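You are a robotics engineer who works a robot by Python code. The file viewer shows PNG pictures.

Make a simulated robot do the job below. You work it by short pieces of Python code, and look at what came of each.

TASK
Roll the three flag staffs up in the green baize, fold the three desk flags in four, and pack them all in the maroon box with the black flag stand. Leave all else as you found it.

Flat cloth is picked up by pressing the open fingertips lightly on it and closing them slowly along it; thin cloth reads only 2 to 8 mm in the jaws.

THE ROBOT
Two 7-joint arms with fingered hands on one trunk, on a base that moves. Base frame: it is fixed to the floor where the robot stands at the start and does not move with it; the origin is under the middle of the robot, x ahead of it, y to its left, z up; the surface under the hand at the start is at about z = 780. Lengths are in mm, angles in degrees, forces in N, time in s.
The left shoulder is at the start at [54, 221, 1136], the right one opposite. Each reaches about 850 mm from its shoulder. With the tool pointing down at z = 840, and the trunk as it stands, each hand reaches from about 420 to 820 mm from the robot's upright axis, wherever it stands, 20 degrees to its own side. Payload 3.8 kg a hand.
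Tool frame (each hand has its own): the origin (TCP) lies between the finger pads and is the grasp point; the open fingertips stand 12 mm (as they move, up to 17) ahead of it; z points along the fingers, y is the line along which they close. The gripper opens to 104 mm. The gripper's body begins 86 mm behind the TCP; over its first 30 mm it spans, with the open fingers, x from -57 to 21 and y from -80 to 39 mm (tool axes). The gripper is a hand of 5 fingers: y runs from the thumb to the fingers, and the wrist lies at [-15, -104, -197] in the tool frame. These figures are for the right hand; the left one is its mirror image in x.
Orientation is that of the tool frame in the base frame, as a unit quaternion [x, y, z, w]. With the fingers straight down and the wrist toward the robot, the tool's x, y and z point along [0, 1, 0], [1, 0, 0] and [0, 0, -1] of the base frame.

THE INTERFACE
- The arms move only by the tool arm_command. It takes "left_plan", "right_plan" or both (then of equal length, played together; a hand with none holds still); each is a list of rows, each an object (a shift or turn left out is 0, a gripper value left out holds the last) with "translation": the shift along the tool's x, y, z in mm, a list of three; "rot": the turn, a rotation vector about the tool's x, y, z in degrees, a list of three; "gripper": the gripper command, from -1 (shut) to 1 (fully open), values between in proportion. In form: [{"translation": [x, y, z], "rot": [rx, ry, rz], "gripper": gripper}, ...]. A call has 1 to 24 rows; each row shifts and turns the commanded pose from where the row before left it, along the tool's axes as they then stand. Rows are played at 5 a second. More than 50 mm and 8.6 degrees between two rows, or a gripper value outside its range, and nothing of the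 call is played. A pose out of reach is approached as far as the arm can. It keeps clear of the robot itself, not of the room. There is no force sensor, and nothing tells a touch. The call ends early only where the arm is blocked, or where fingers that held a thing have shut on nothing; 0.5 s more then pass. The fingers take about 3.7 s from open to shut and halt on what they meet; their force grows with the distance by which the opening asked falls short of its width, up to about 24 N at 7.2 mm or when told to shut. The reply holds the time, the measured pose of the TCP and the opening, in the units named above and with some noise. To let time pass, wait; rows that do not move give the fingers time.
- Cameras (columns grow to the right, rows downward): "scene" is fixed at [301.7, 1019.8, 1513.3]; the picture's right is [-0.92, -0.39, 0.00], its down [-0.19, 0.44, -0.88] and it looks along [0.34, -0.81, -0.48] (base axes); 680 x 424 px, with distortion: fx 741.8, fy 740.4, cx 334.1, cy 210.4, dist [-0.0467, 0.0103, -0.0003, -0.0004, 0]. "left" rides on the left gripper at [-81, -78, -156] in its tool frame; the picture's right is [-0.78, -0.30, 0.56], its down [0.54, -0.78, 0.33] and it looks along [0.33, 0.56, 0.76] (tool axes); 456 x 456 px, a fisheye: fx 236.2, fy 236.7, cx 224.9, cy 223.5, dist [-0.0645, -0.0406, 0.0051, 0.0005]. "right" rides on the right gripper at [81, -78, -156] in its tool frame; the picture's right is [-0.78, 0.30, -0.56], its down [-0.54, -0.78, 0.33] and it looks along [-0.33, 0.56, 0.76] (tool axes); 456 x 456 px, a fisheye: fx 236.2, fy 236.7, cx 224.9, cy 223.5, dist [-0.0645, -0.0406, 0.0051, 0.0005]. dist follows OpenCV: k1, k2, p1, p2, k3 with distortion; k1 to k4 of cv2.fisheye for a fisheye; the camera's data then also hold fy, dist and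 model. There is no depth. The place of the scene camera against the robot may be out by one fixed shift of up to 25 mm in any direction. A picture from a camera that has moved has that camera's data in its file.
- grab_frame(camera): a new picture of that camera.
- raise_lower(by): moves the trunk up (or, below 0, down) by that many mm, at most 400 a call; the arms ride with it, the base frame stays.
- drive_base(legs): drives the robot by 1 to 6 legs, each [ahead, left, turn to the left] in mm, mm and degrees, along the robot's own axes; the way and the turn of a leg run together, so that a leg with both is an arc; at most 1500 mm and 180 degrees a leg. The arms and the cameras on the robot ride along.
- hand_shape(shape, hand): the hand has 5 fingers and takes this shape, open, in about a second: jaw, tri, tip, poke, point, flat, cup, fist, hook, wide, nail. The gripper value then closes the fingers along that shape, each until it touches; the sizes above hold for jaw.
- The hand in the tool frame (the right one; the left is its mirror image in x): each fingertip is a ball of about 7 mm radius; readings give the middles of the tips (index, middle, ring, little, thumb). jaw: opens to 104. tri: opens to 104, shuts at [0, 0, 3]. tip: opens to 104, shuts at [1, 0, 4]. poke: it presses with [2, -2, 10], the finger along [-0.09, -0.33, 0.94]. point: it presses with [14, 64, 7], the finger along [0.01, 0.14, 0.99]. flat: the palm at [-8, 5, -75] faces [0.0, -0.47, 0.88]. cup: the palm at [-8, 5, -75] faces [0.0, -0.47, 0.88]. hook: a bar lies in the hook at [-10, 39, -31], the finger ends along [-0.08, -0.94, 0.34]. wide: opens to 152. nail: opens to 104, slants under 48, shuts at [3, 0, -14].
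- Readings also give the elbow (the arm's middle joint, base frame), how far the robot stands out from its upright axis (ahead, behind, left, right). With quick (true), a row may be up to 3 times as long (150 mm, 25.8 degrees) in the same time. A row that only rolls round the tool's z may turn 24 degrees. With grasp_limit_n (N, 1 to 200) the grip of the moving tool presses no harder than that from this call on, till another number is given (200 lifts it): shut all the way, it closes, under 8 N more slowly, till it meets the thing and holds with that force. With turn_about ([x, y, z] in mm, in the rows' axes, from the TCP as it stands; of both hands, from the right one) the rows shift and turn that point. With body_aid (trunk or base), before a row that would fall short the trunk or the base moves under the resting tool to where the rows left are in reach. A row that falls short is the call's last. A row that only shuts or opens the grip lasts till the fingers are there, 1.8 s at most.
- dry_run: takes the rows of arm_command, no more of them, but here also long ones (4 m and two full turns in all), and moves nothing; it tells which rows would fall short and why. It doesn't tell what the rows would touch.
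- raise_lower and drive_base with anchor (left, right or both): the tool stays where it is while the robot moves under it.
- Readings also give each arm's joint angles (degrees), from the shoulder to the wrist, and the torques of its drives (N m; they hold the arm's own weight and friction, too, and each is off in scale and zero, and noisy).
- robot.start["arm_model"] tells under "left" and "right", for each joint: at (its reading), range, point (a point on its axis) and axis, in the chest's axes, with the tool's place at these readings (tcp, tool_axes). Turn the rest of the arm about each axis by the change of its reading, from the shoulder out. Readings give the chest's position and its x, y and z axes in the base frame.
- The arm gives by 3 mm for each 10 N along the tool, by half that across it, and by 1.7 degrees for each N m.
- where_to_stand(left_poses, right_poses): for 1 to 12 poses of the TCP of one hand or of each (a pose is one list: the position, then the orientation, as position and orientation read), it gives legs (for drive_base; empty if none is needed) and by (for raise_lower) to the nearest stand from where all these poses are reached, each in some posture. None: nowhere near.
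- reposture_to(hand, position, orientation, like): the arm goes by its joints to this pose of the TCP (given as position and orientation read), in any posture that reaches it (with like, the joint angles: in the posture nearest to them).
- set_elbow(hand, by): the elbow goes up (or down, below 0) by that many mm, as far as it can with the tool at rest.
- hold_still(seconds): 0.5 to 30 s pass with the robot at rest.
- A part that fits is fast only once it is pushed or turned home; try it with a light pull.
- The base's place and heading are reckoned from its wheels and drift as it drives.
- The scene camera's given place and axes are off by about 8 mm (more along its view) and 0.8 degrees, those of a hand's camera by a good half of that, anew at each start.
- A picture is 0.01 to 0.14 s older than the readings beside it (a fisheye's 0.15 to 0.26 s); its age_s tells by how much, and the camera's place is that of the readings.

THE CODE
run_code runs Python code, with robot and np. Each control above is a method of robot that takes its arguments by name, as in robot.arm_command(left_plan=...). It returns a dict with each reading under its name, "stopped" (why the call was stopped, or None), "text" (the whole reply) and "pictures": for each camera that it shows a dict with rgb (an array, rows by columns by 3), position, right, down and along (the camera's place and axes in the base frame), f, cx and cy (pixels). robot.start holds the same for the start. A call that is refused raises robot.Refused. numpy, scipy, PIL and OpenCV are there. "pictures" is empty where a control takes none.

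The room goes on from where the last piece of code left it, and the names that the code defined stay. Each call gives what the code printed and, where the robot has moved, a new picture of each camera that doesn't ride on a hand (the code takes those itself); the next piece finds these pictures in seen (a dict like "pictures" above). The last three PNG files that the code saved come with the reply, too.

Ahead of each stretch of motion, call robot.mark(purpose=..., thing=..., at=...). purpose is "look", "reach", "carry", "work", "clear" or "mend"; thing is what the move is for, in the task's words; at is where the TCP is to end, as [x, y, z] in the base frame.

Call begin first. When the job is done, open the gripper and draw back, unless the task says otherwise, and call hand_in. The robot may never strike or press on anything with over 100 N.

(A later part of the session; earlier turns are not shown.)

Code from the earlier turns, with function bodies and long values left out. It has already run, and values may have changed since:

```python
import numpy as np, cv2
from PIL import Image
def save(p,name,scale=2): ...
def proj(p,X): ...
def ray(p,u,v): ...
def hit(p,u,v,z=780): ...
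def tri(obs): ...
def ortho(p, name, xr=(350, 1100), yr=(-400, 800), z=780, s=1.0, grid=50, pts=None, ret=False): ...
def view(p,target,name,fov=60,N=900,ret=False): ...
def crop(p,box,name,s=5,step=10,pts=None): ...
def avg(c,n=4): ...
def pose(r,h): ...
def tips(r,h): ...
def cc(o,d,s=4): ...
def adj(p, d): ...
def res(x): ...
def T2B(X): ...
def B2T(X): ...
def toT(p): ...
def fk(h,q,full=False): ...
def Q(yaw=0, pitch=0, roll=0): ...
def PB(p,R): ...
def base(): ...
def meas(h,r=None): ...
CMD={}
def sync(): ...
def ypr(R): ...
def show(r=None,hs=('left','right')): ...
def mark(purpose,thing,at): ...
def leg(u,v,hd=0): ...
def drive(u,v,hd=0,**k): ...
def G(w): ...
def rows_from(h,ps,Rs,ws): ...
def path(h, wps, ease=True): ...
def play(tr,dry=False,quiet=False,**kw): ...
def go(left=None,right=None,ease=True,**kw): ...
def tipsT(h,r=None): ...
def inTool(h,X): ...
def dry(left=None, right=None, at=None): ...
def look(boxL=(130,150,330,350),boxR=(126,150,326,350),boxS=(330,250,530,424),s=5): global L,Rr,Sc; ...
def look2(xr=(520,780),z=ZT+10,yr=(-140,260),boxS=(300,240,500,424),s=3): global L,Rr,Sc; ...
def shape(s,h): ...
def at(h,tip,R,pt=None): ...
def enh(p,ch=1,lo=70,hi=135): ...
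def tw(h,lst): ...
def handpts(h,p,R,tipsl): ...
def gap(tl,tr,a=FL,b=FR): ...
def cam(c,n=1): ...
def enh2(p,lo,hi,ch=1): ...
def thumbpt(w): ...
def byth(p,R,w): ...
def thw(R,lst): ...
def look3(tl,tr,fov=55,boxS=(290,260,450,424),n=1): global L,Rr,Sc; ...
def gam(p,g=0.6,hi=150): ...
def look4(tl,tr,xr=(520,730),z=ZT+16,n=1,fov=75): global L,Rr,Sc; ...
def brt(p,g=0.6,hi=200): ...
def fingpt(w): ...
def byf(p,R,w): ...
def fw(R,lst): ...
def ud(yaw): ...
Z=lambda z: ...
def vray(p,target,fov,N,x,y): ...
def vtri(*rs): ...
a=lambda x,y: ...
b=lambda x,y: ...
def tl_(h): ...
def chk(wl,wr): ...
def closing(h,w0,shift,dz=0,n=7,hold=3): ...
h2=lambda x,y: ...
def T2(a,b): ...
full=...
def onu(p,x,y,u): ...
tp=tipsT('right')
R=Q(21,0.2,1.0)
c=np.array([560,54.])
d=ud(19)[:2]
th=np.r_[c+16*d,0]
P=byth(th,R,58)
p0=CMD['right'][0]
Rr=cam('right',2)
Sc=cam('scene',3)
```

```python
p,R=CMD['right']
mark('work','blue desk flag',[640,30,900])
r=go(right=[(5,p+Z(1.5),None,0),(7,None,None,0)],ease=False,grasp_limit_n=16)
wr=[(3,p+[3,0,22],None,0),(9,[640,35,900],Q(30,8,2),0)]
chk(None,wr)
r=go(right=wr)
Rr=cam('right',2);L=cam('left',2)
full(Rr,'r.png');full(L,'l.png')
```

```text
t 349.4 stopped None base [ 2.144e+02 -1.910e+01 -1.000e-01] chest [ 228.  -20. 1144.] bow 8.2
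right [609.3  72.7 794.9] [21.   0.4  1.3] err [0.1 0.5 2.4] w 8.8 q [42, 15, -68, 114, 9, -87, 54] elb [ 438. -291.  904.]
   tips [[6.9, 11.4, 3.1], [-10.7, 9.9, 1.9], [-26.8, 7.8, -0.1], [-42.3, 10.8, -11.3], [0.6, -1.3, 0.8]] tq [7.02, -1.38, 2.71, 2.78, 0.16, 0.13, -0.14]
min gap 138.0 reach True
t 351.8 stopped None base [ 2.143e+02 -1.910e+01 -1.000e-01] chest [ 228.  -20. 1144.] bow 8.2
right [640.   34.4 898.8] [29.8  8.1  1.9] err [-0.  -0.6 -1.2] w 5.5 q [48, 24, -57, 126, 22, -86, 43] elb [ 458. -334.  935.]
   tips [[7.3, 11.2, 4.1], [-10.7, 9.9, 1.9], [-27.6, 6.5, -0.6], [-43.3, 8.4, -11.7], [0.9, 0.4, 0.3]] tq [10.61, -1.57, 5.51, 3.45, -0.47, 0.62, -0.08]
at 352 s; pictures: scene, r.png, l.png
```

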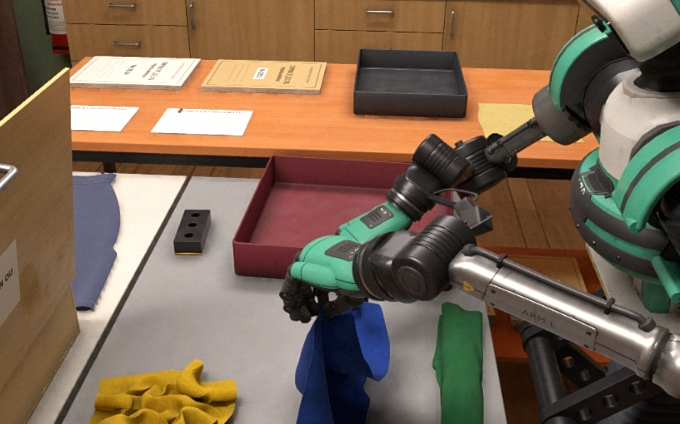

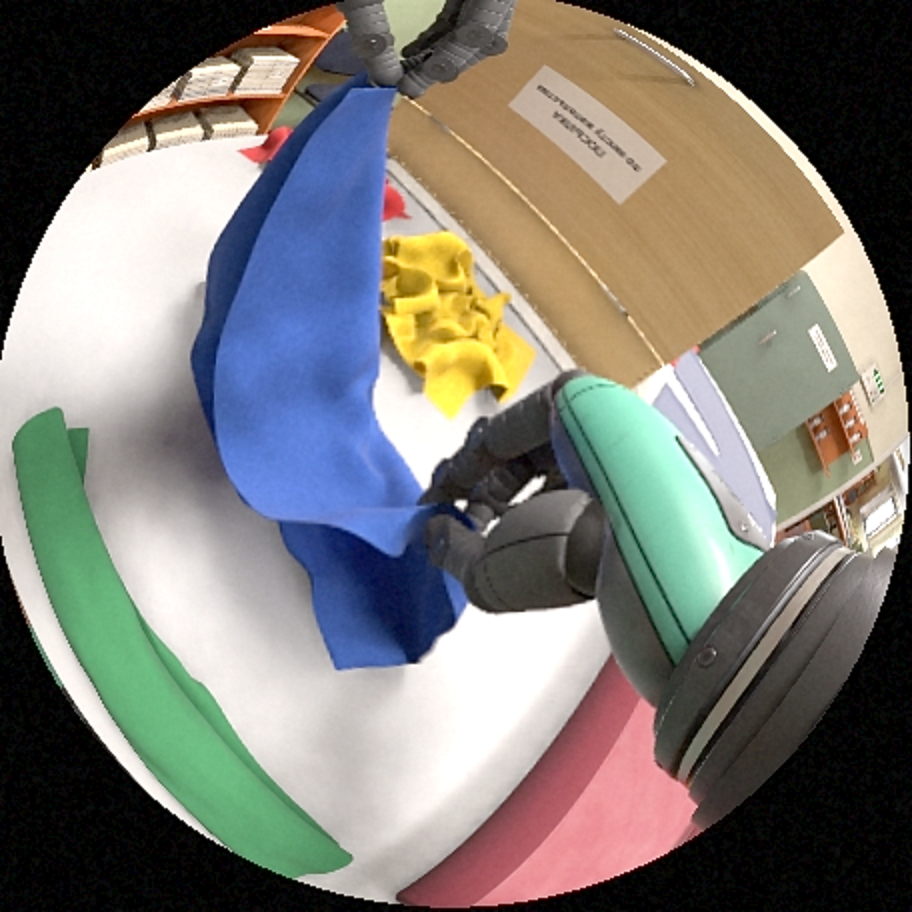

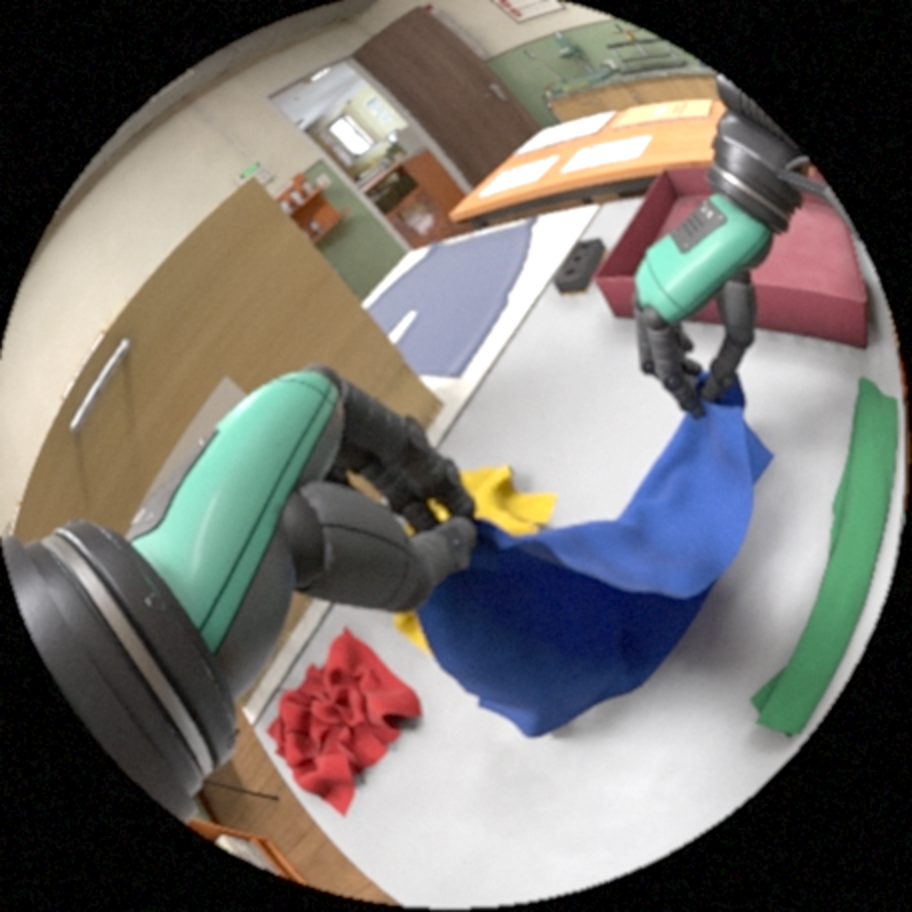

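```python
wl=[(12,[660,208,1040],Q(-40,18,-3),0)]
wr=[(12,[660,-54,1030],Q(40,18,3),0)]
if chk(wl,wr):
    mark('work','blue desk flag',[660,-54,1030])
    r=go(left=wl,right=wr)
    Rr=cam('right',2);L=cam('left',2);Sc=cam('scene',2)
    full(Rr,'r.png');full(L,'l.png');view(brt(Sc,.7),[660,80,920],'s.png',24,800)
```

```text
min gap 145.0 reach True
t 354.8 stopped None base [ 2.144e+02 -1.910e+01 -1.000e-01] chest [ 228.  -20. 1144.] bow 8.2
left [ 659.8  207.7 1040.2] [-40.1  17.9  -2.8] err [-0.2 -0.3  0.2] w 6.1 q [65, 96, -47, 130, 108, -41, -8] elb [ 270.  494. 1160.]
   tips [[-5.3, 11.4, 4.1], [11.4, 9.3, 2.2], [27.7, 5.9, -0.1], [41.1, 8.1, -12.2], [-0.9, -2.3, -0.3]] tq [6.25, 6.12, 7.68, -0.7, 0.2, 0.98, -0.26]
right [ 659.9  -54.7 1029.5] [39.9 17.9  3. ] err [-0.1 -0.7 -0.5] w 5.5 q [51, 39, -32, 134, 53, -79, 26] elb [ 447. -413.  981.]
   tips [[7.3, 11.2, 4.1], [-10.7, 9.9, 1.9], [-27.6, 6.5, -0.6], [-43.3, 8.4, -11.7], [0.9, 0.4, 0.3]] tq [10.56, 1.86, 5.64, 1.43, -0.37, 0.9, -0.06]
at 356 s; pictures: scene, r.png, l.png, s.png
```

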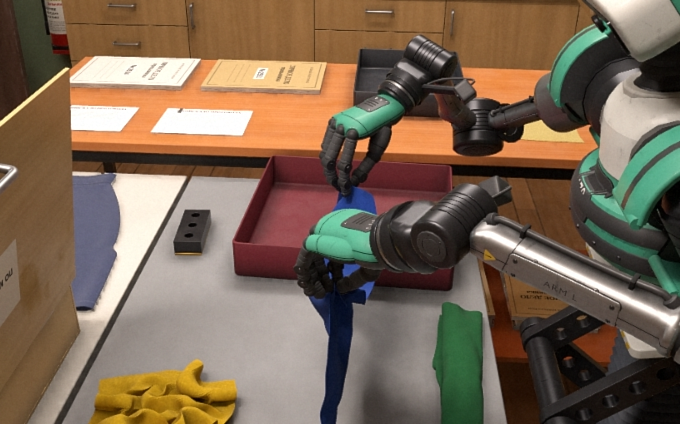

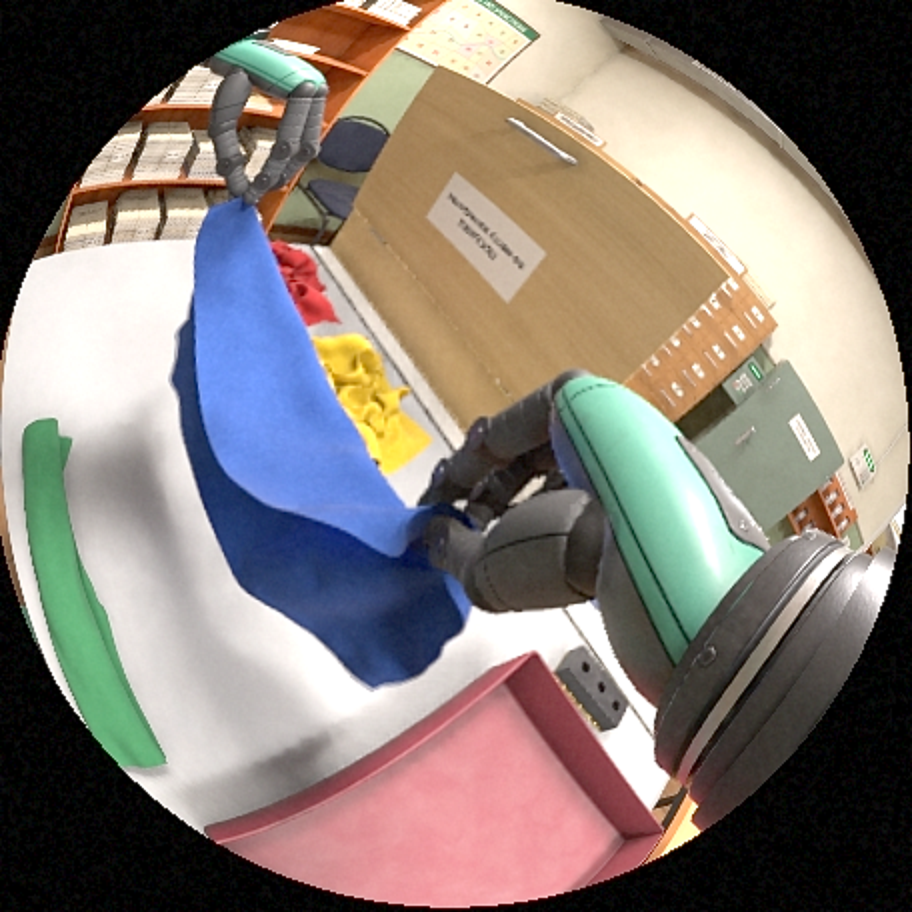

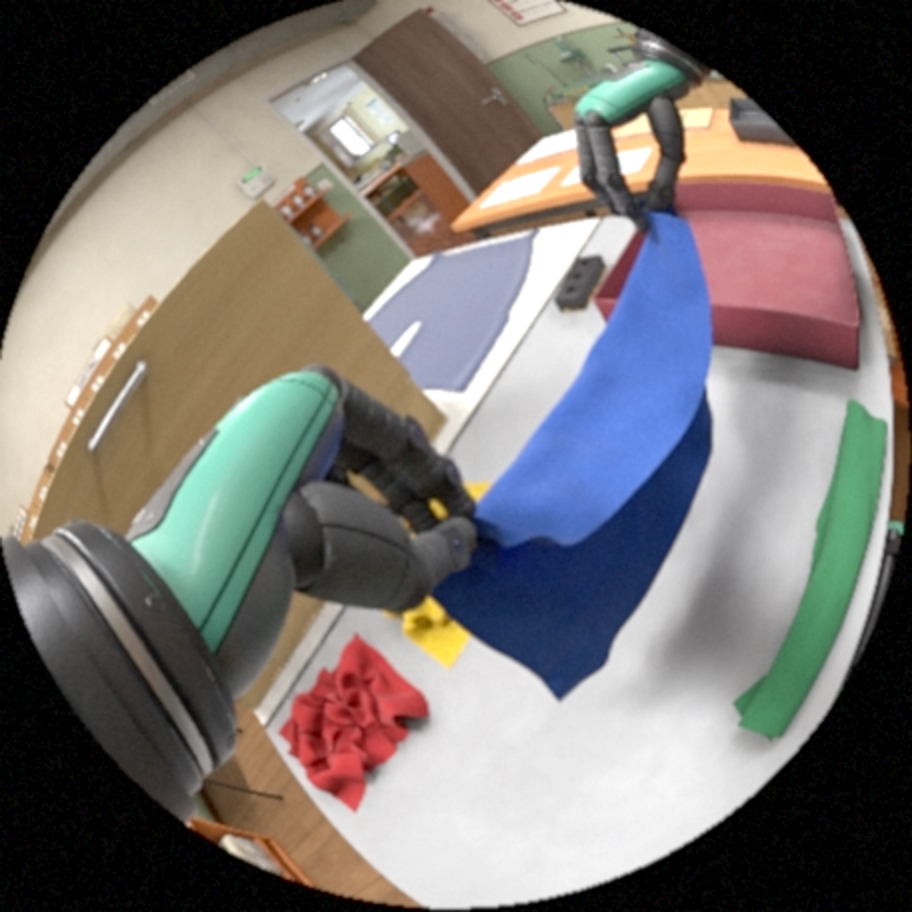

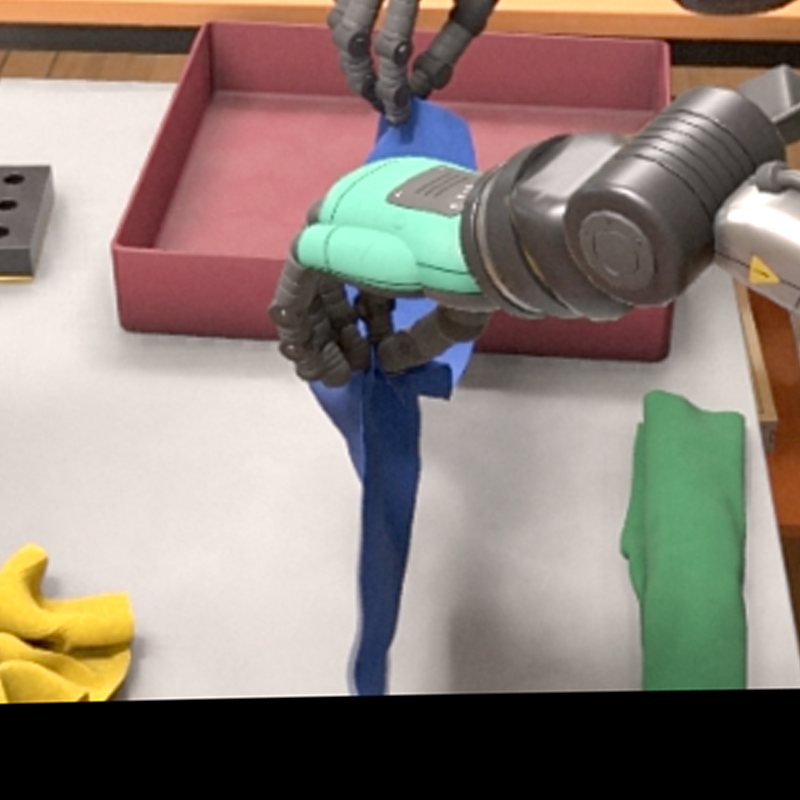

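```python
def two(seq,vl,vr,yl=-40,yr=40,dzr=0,dur=0):
    wl=[(k,[u,vl,z],Q(yl,pt,-3),0) for k,u,z,pt in seq]
    wr=[(k,[u+dur,vr,z+dzr],Q(yr,pt,3),0) for k,u,z,pt in seq]
    return wl,wr
wl,wr=two([(4,688,995,16),(9,745,940,12),(14,795,888,10)],211,-57,dzr=-10)
if chk(wl,wr):
    mark('work','blue desk flag',[795,-57,878])
    r=go(left=wl,right=wr)
    Rr=cam('right',2);L=cam('left',2);Sc=cam('scene',2)
    full(Rr,'r.png');full(L,'l.png');view(brt(Sc,.7),[720,60,820],'s.png',22,800)
```

```text
min gap 218.0 reach True
t 359.6 stopped None base [ 2.144e+02 -1.910e+01 -1.000e-01] chest [ 228.  -20. 1144.] bow 8.2
left [794.7 210.5 888. ] [-39.7   9.9  -3. ] err [-0.3 -0.5  0. ] w 6.1 q [61, 62, -54, 96, 88, -48, -16] elb [ 403.  448. 1055.]
   tips [[-5.3, 11.4, 4.1], [11.4, 9.3, 2.2], [27.7, 5.9, -0.1], [43.0, 7.9, -11.2], [-0.9, -2.3, -0.3]] tq [12.12, 6.0, 8.51, 2.54, 0.1, 0.87, -0.18]
right [795.4 -57.2 876.5] [40.2 10.5  3.1] err [ 0.4 -0.2 -1.5] w 5.5 q [51, 30, -42, 98, 50, -62, 4] elb [ 462. -367.  958.]
   tips [[7.3, 11.2, 4.1], [-10.7, 9.9, 1.9], [-27.6, 6.5, -0.6], [-43.3, 8.4, -11.7], [1.4, 1.3, -0.6]] tq [13.28, 1.6, 6.7, 4.49, -0.02, 1.0, -0.05]
at 360 s; pictures: scene, r.png, l.png, s.png
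```

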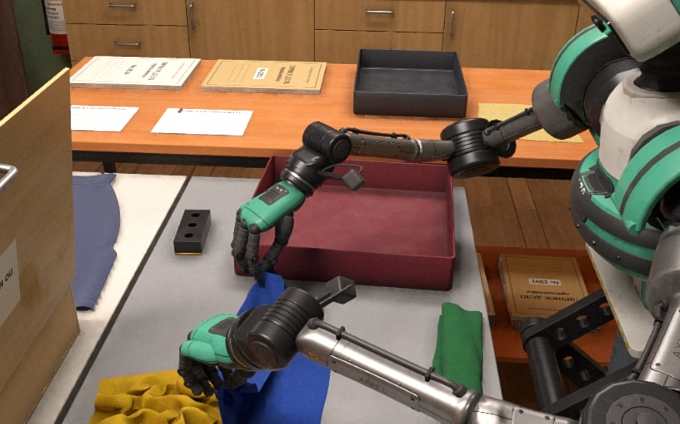

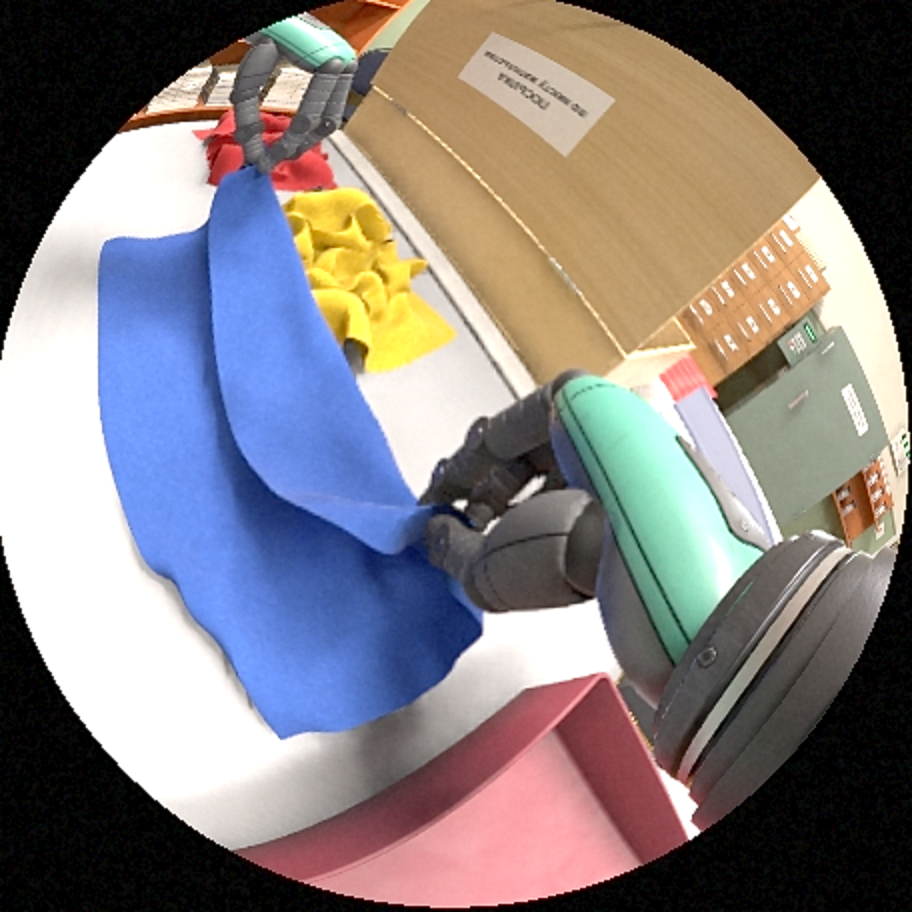

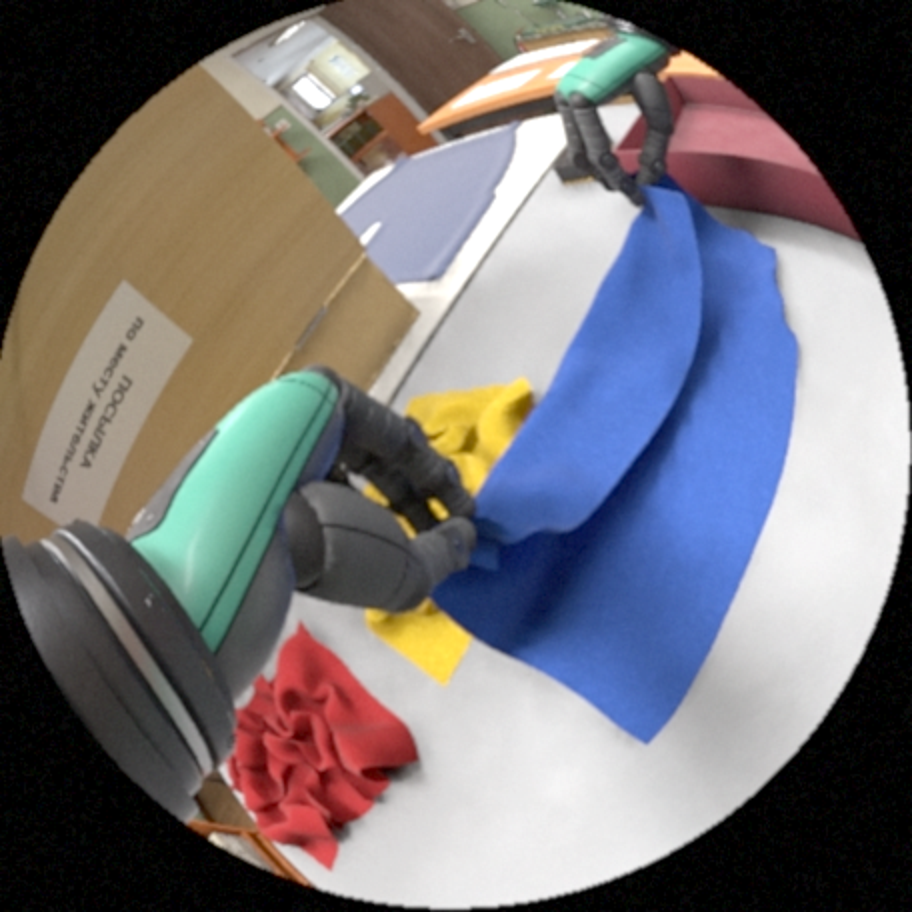

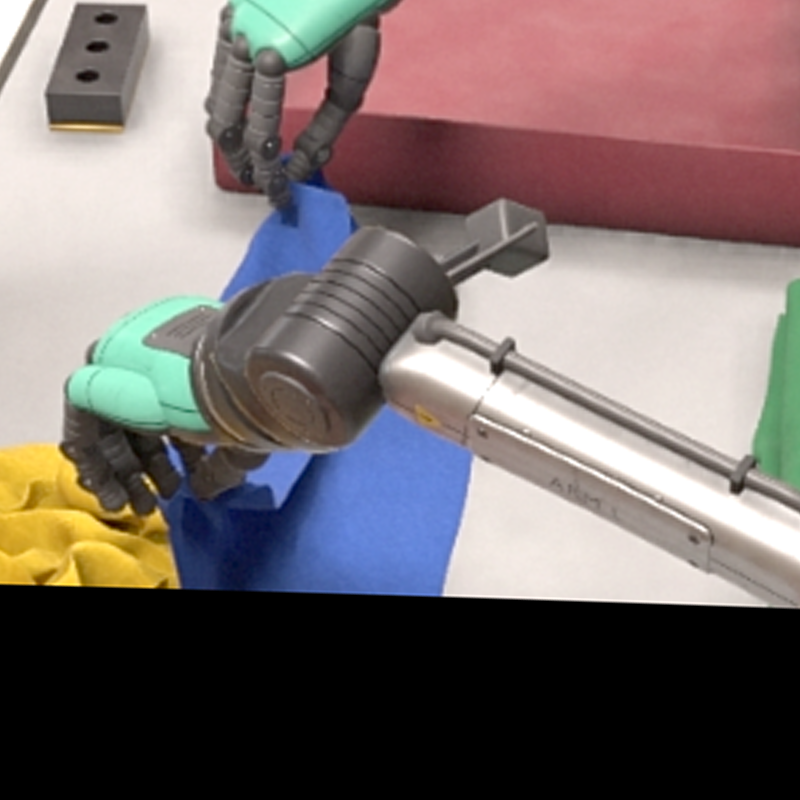

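```python
print('BL',hit(L,647/2,742/2,784).round(0),hit(Rr,104/2,241/2,784).round(0))
print('BR',hit(Rr,281/2,738/2,784).round(0),hit(L,774/2,249/2,784).round(0))
a=ortho(brt(L,.7),'',(600,900),(-160,300),784,2,ret=True);b=ortho(brt(Rr,.7),'',(600,900),(-160,300),784,2,ret=True)
ortho(brt(L,.7),'l.png',(600,900),(-160,300),784,2,20);ortho(brt(Rr,.7),'r.png',(600,900),(-160,300),784,2,20)
```

```text
BL [694. 262. 784.] [695. 268. 784.]
BR [ 712. -109.  784.] [ 710. -108.  784.]
at 360 s; pictures: l.png, r.png
```

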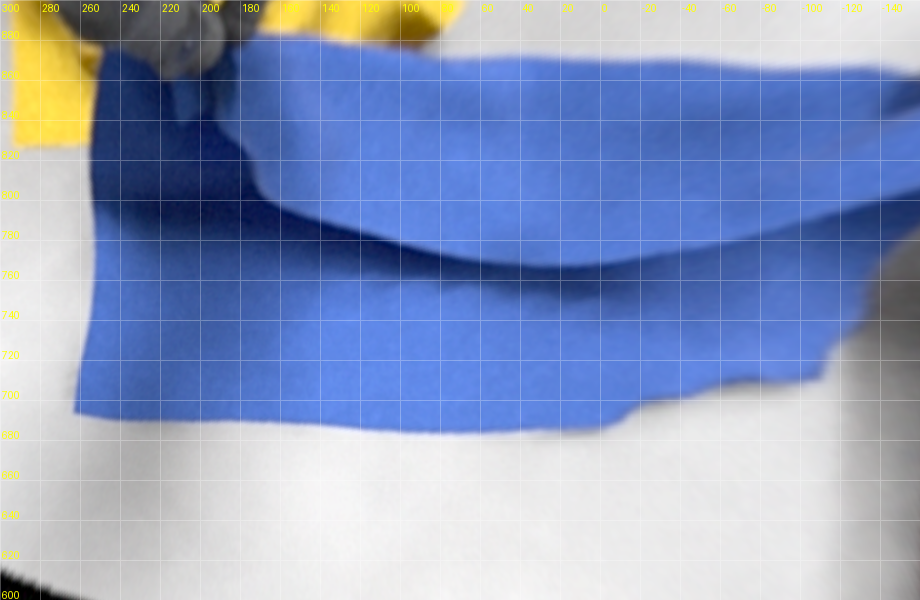

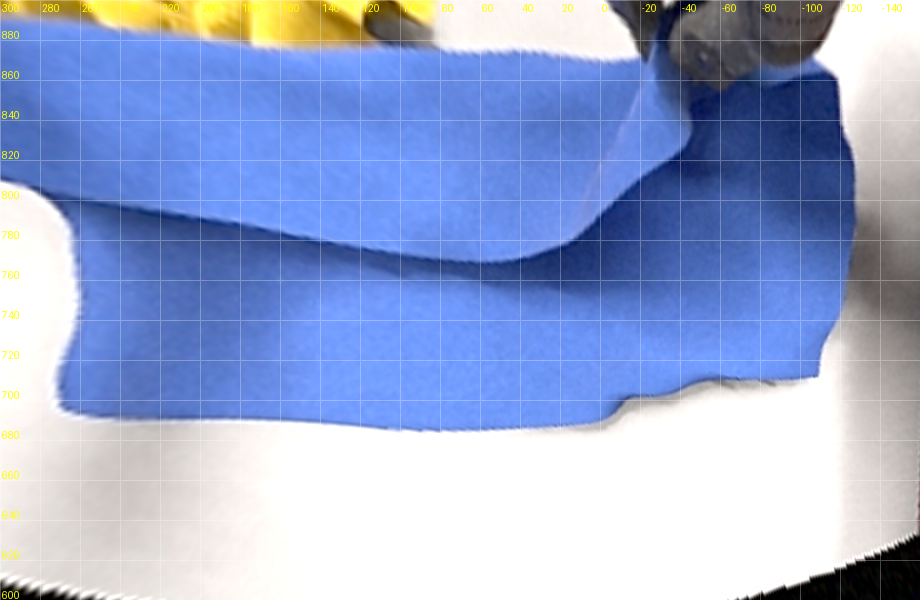

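```python
wl=[(5,[750,213,878],Q(-40,6,-3),0),(10,[708,215,846],Q(-40,2,-3),0)]
wr=[(5,[760,-59,873],Q(40,6,3),0),(10,[726,-61,844],Q(40,2,3),0)]
if chk(wl,wr):
    mark('work','blue desk flag',[746,-61,806])
    r=go(left=wl,right=wr)
    Rr=cam('right',2);L=cam('left',2);Sc=cam('scene',2)
    full(Rr,'r.png');full(L,'l.png');view(brt(Sc,.7),[720,60,820],'s.png',22,800)
```

```text
min gap 224.0 reach True
t 362.0 stopped None base [ 2.144e+02 -1.910e+01 -1.000e-01] chest [ 228.  -20. 1143.] bow 8.2
left [708.1 214.8 846.3] [-39.9   2.2  -3.1] err [ 0.1 -0.2  0.3] w 6.1 q [57, 73, -59, 112, 83, -46, -6] elb [ 358.  473. 1076.]
   tips [[-5.3, 11.4, 4.1], [11.4, 9.3, 2.2], [27.7, 5.9, -0.1], [42.4, 8.6, -12.0], [-0.9, -2.3, -0.3]] tq [9.75, 6.18, 8.39, 1.69, 0.13, 0.58, -0.23]
right [726.2 -61.5 843. ] [40.   2.1  3.1] err [ 0.2 -0.5 -1. ] w 5.5 q [46, 33, -45, 108, 46, -70, 12] elb [ 439. -384.  947.]
   tips [[7.3, 11.2, 4.1], [-10.7, 9.9, 1.9], [-27.6, 6.5, -0.6], [-43.3, 8.4, -11.7], [1.4, 1.3, -0.6]] tq [12.34, 0.92, 6.29, 3.88, -0.01, 0.72, -0.08]
at 362 s; pictures: scene, r.png, l.png, s.png
```

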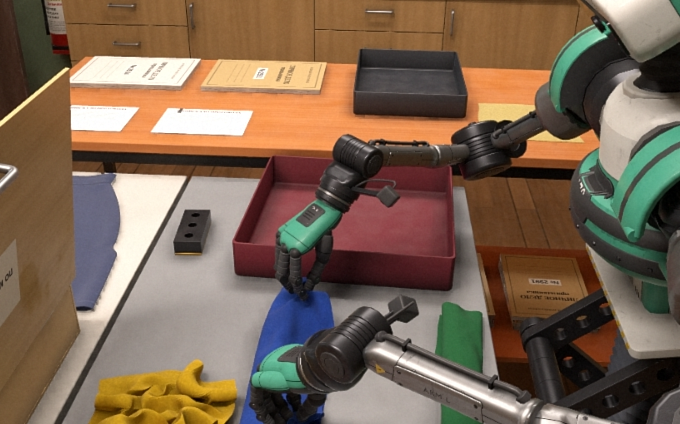

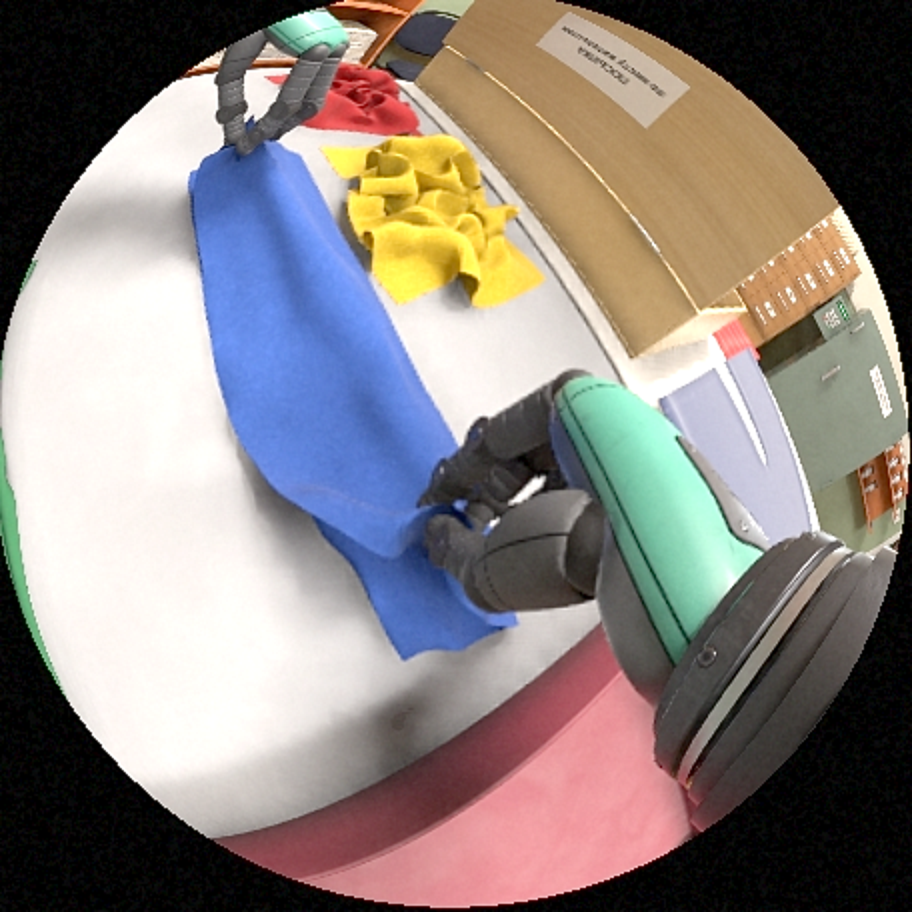

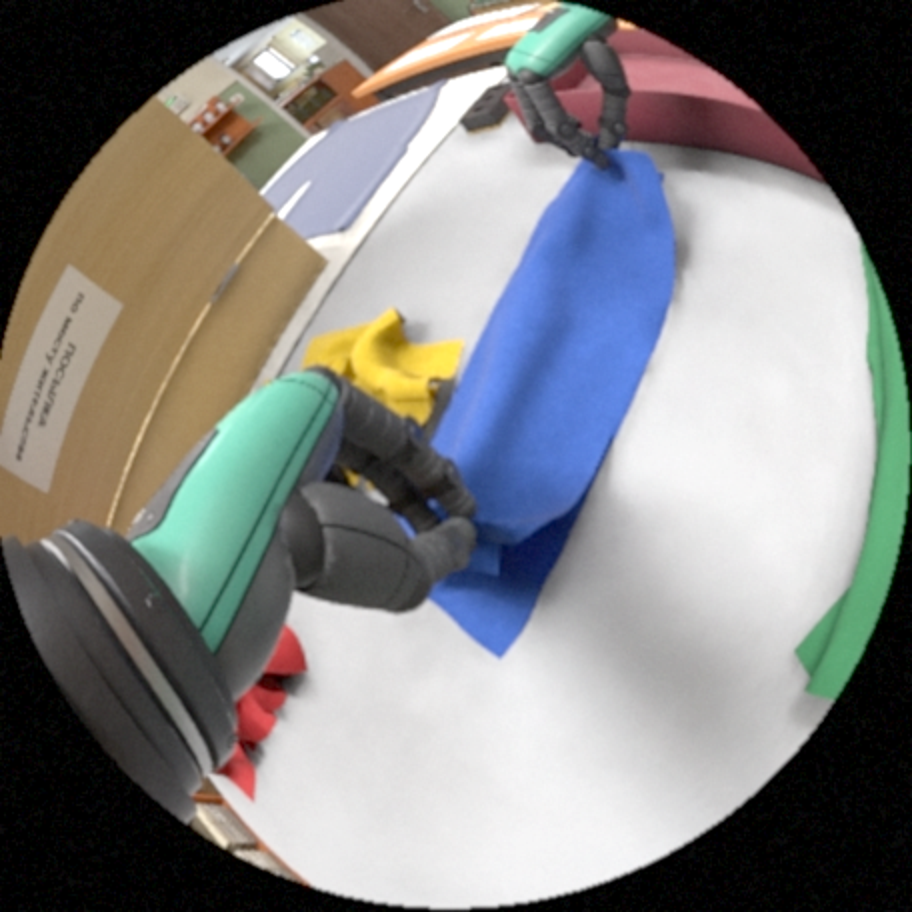

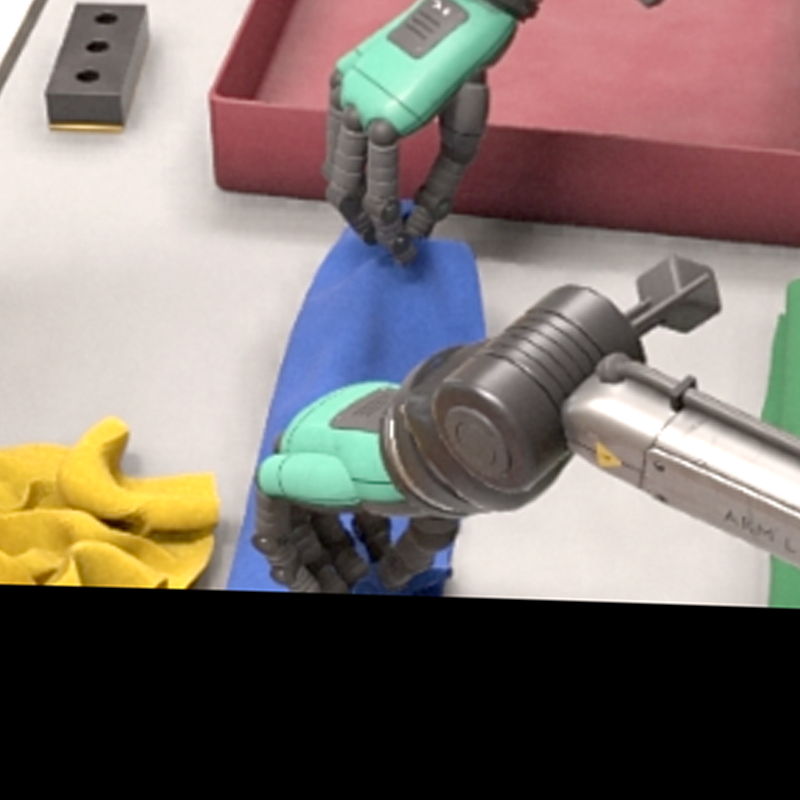

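```python
print('BL',hit(L,*h2(500,657),784).round(0),'BR',hit(Rr,*h2(403,659),784).round(0))
view(brt(Rr,.7),meas('right')[0]+[0,0,-15],'r.png',50,800);view(brt(L,.7),meas('left')[0]+[0,0,-15],'l.png',50,800)
# top edge, middle: cut rays of both hand cameras
for z in (800,815,830):
    print(z,[hit(L,*h2(*q),z).round(0).tolist() for q in [(672,270),(655,350),(620,430),(580,500)]],[hit(Rr,*h2(*q),z).round(0).tolist() for q in [(203,290),(215,370),(238,440),(280,495)]])
```

```text
BL [690. 262. 784.] BR [ 710. -109.  784.]
800 [[676.0, 26.0, 800.0], [672.0, 86.0, 800.0], [676.0, 135.0, 800.0], [682.0, 175.0, 800.0]] [[681.0, 111.0, 800.0], [675.0, 58.0, 800.0], [675.0, 18.0, 800.0], [685.0, -13.0, 800.0]]
815 [[670.0, 40.0, 815.0], [667.0, 95.0, 815.0], [671.0, 141.0, 815.0], [676.0, 178.0, 815.0]] [[676.0, 99.0, 815.0], [671.0, 49.0, 815.0], [671.0, 13.0, 815.0], [680.0, -16.0, 815.0]]
830 [[664.0, 53.0, 830.0], [661.0, 105.0, 830.0], [665.0, 147.0, 830.0], [670.0, 181.0, 830.0]] [[672.0, 86.0, 830.0], [667.0, 41.0, 830.0], [667.0, 7.0, 830.0], [675.0, -20.0, 830.0]]
at 362 s; pictures: r.png, l.png
```

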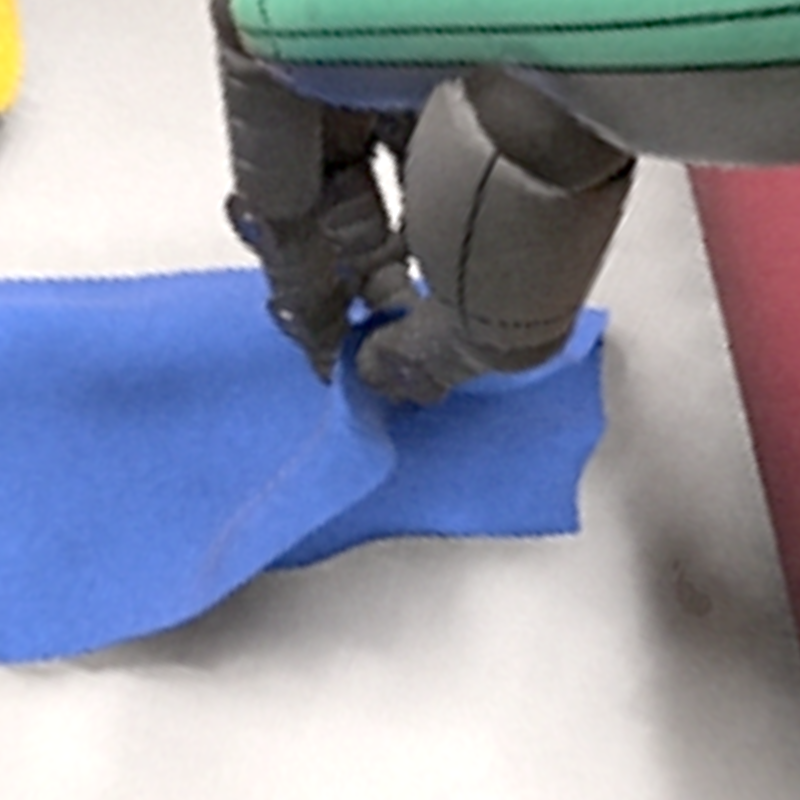

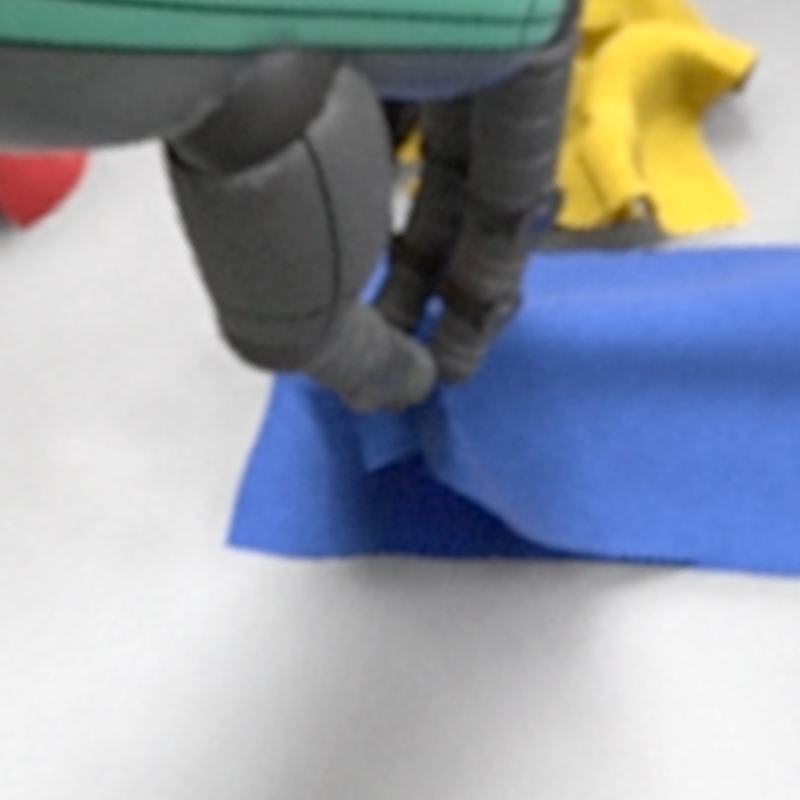

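```python
wl=[(4,[724,216,829],None,0),(10,None,None,34),(14,[722,218,850],None,46)]
wr=[(4,[741,-63,832],None,0),(10,None,None,34),(14,[739,-65,853],None,46)]
mark('work','blue desk flag',[741,-63,832])
r=go(left=wl,right=wr)
Rr=cam('right',2);L=cam('left',2);Sc=cam('scene',2)
full(Rr,'r.png');full(L,'l.png')
```

```text
t 366.4 stopped None base [ 2.144e+02 -1.910e+01 -1.000e-01] chest [ 228.  -20. 1144.] bow 8.2
left [722.3 217.6 850.1] [-39.9   2.1  -3.1] err [ 0.3 -0.4  0.1] w 44.7 q [57, 71, -59, 108, 84, -48, -8] elb [ 367.  469. 1071.]
   tips [[-5.8, 30.8, 3.6], [10.9, 30.3, 4.1], [27.3, 29.8, -1.0], [43.0, 33.4, -11.5], [1.2, -29.9, 2.8]] tq [10.41, 6.24, 8.31, 1.81, 0.11, 0.66, -0.25]
right [739.2 -65.2 852.1] [40.   2.1  3.1] err [ 0.2 -0.2 -0.9] w 44.5 q [48, 33, -45, 106, 48, -70, 11] elb [ 448. -383.  955.]
   tips [[6.3, 30.5, 4.0], [-9.6, 29.3, 3.8], [-27.9, 31.2, 0.1], [-42.8, 32.3, -12.4], [-0.8, -30.2, 3.4]] tq [12.9, 1.02, 6.57, 3.61, 0.07, 0.71, -0.1]
at 366 s; pictures: scene, r.png, l.png
```

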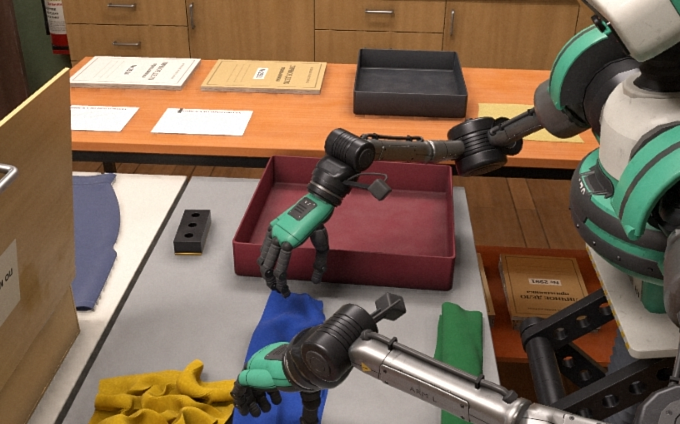

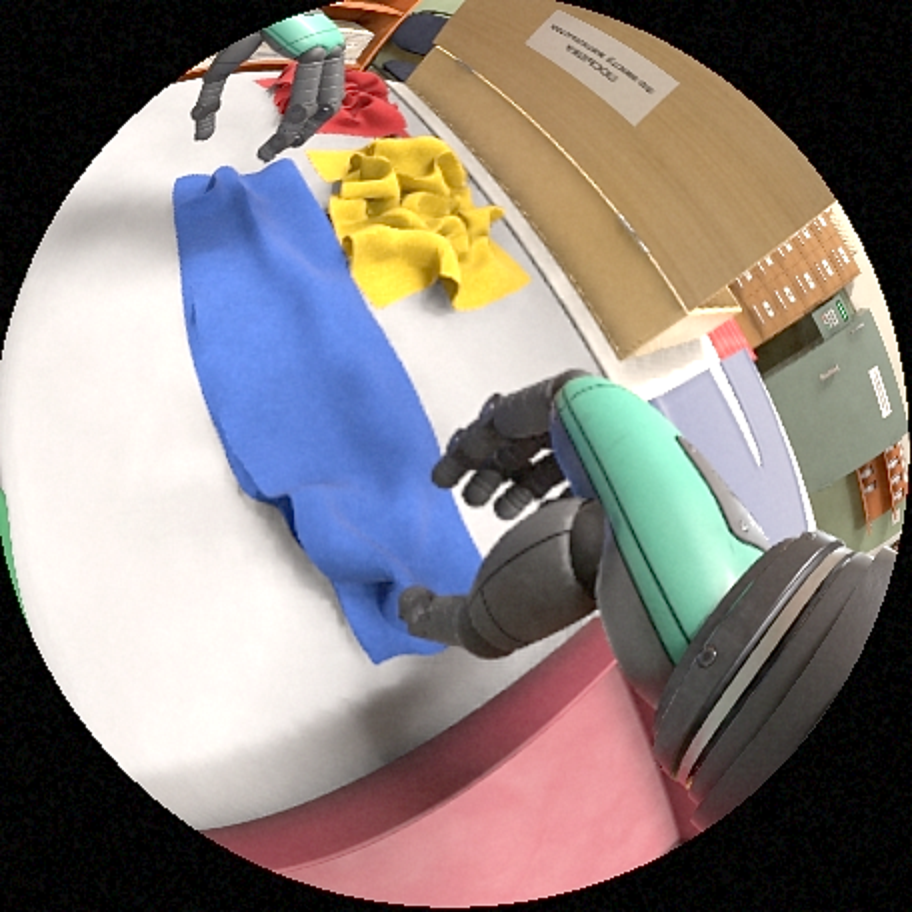

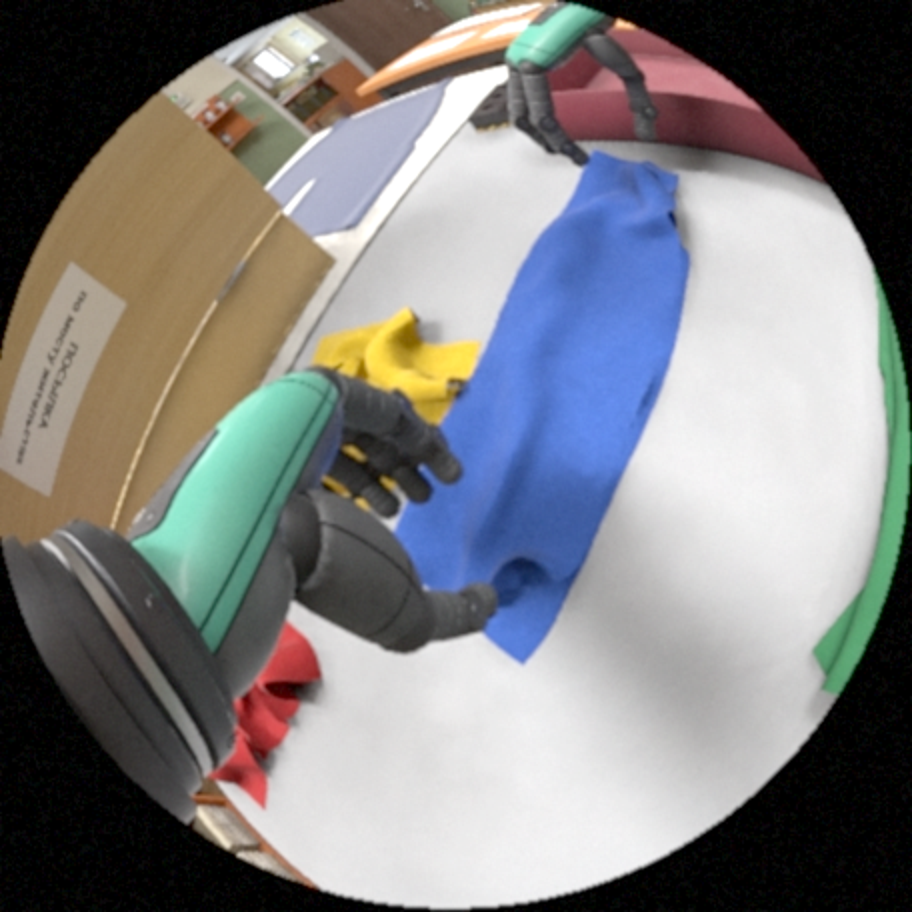

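```python
Rr=cam('right',4);L=cam('left',4);Sc=cam('scene',3)
ortho(brt(L,.7),'l.png',(640,860),(-140,300),790,2.4,20);ortho(brt(Rr,.7),'r.png',(640,860),(-140,300),790,2.4,20)
a=view(brt(Rr,.8),[730,-70,790],'',35,600,True);b=view(brt(L,.8),[715,225,790],'',35,600,True);c=view(brt(Sc,.7),[740,-70,790],'',8,600,True)
Image.fromarray(np.hstack([b,a,c])).save('s.png')
```

```text
at 366 s; pictures: l.png, r.png, s.png
```

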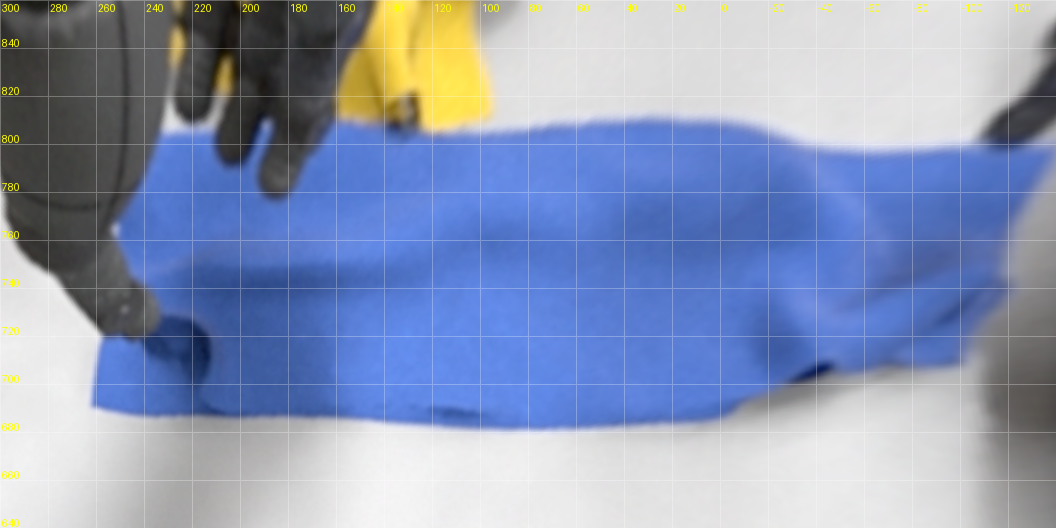

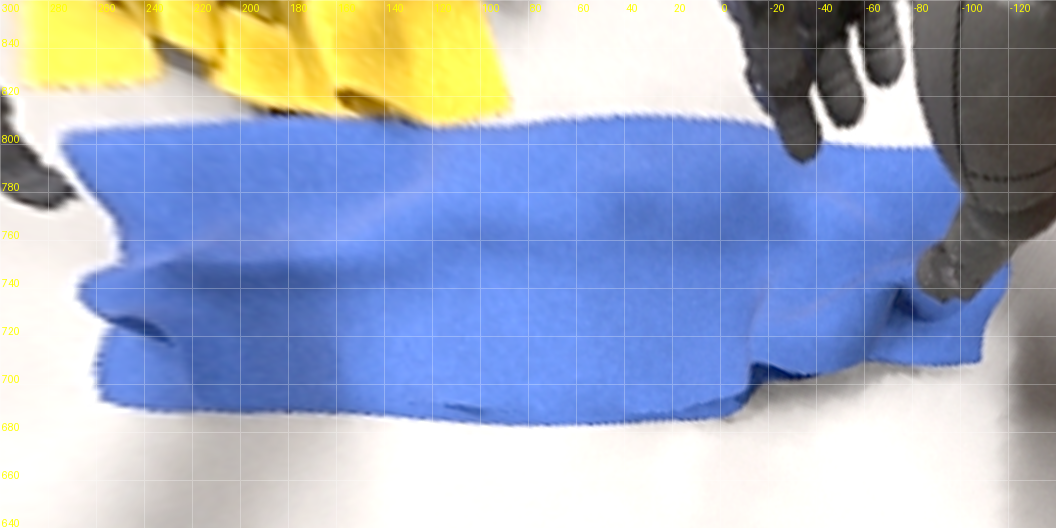

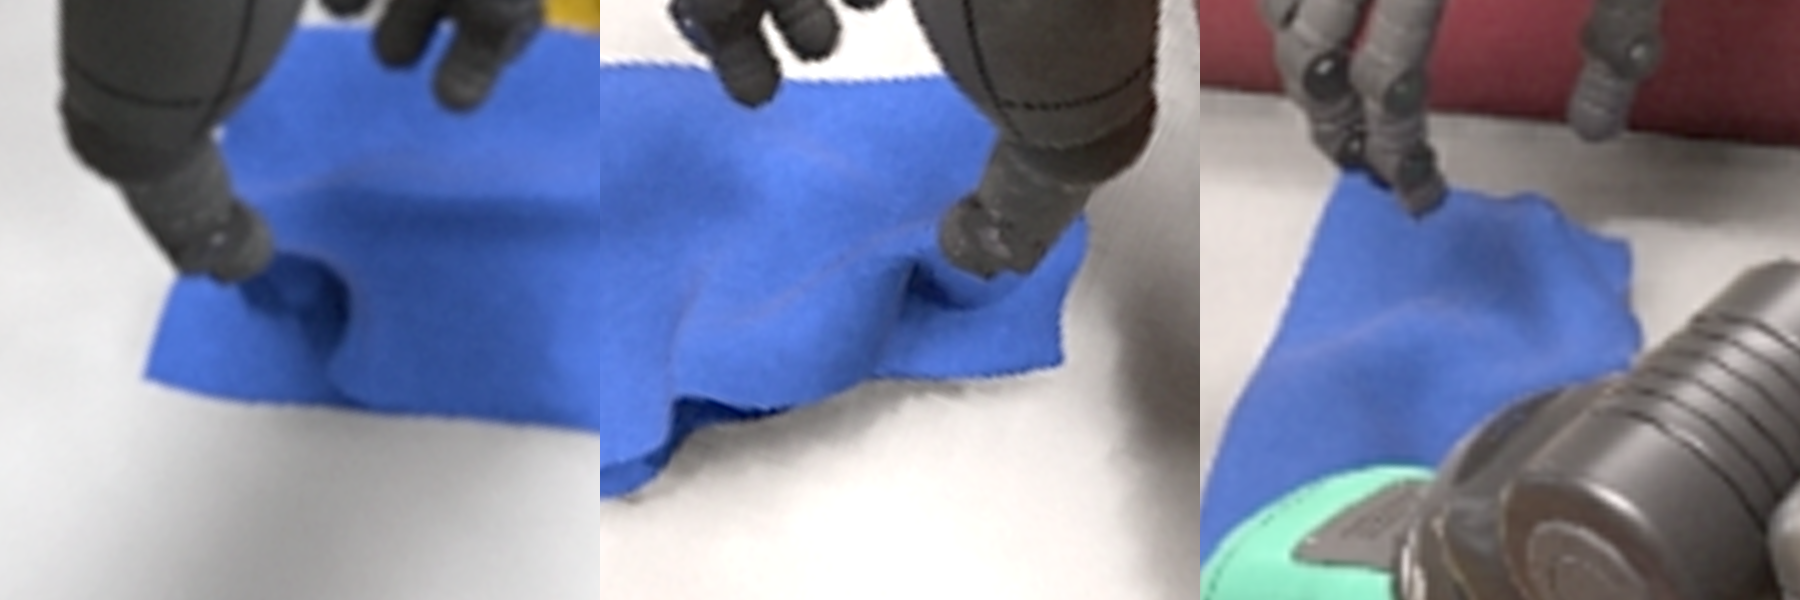

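```python
R9=Q(90,0.3,0)
dry(right=[([742,76,850],R9),([742,76,794],R9),([730,90,970],Q(90,5,0)),([600,225,965],Q(90,10,0)),([600,150,880],Q(90,20,0)),([600,85,820],Q(90,32,0)),([600,30,860],Q(90,32,0))])
dry(left=[([790,370,960],Q(-30,10,-3))])
ortho(brt(L,.8),'l.png',(760,1060),(40,560),790,2.0,20);ortho(brt(Rr,.8),'r.png',(760,1060),(40,560),790,2.0,20)
```

```text
right hand would fall short: row 4 (row 4: the arm would meet the other arm; short by 21.0 mm and 1.0 degrees; another posture of the arm reaches the last pose; with body_aid the robot looks for a place from which the rows are in reach)
--
every row is in reach
--
at 366 s; pictures: scene, l.png, r.png
```

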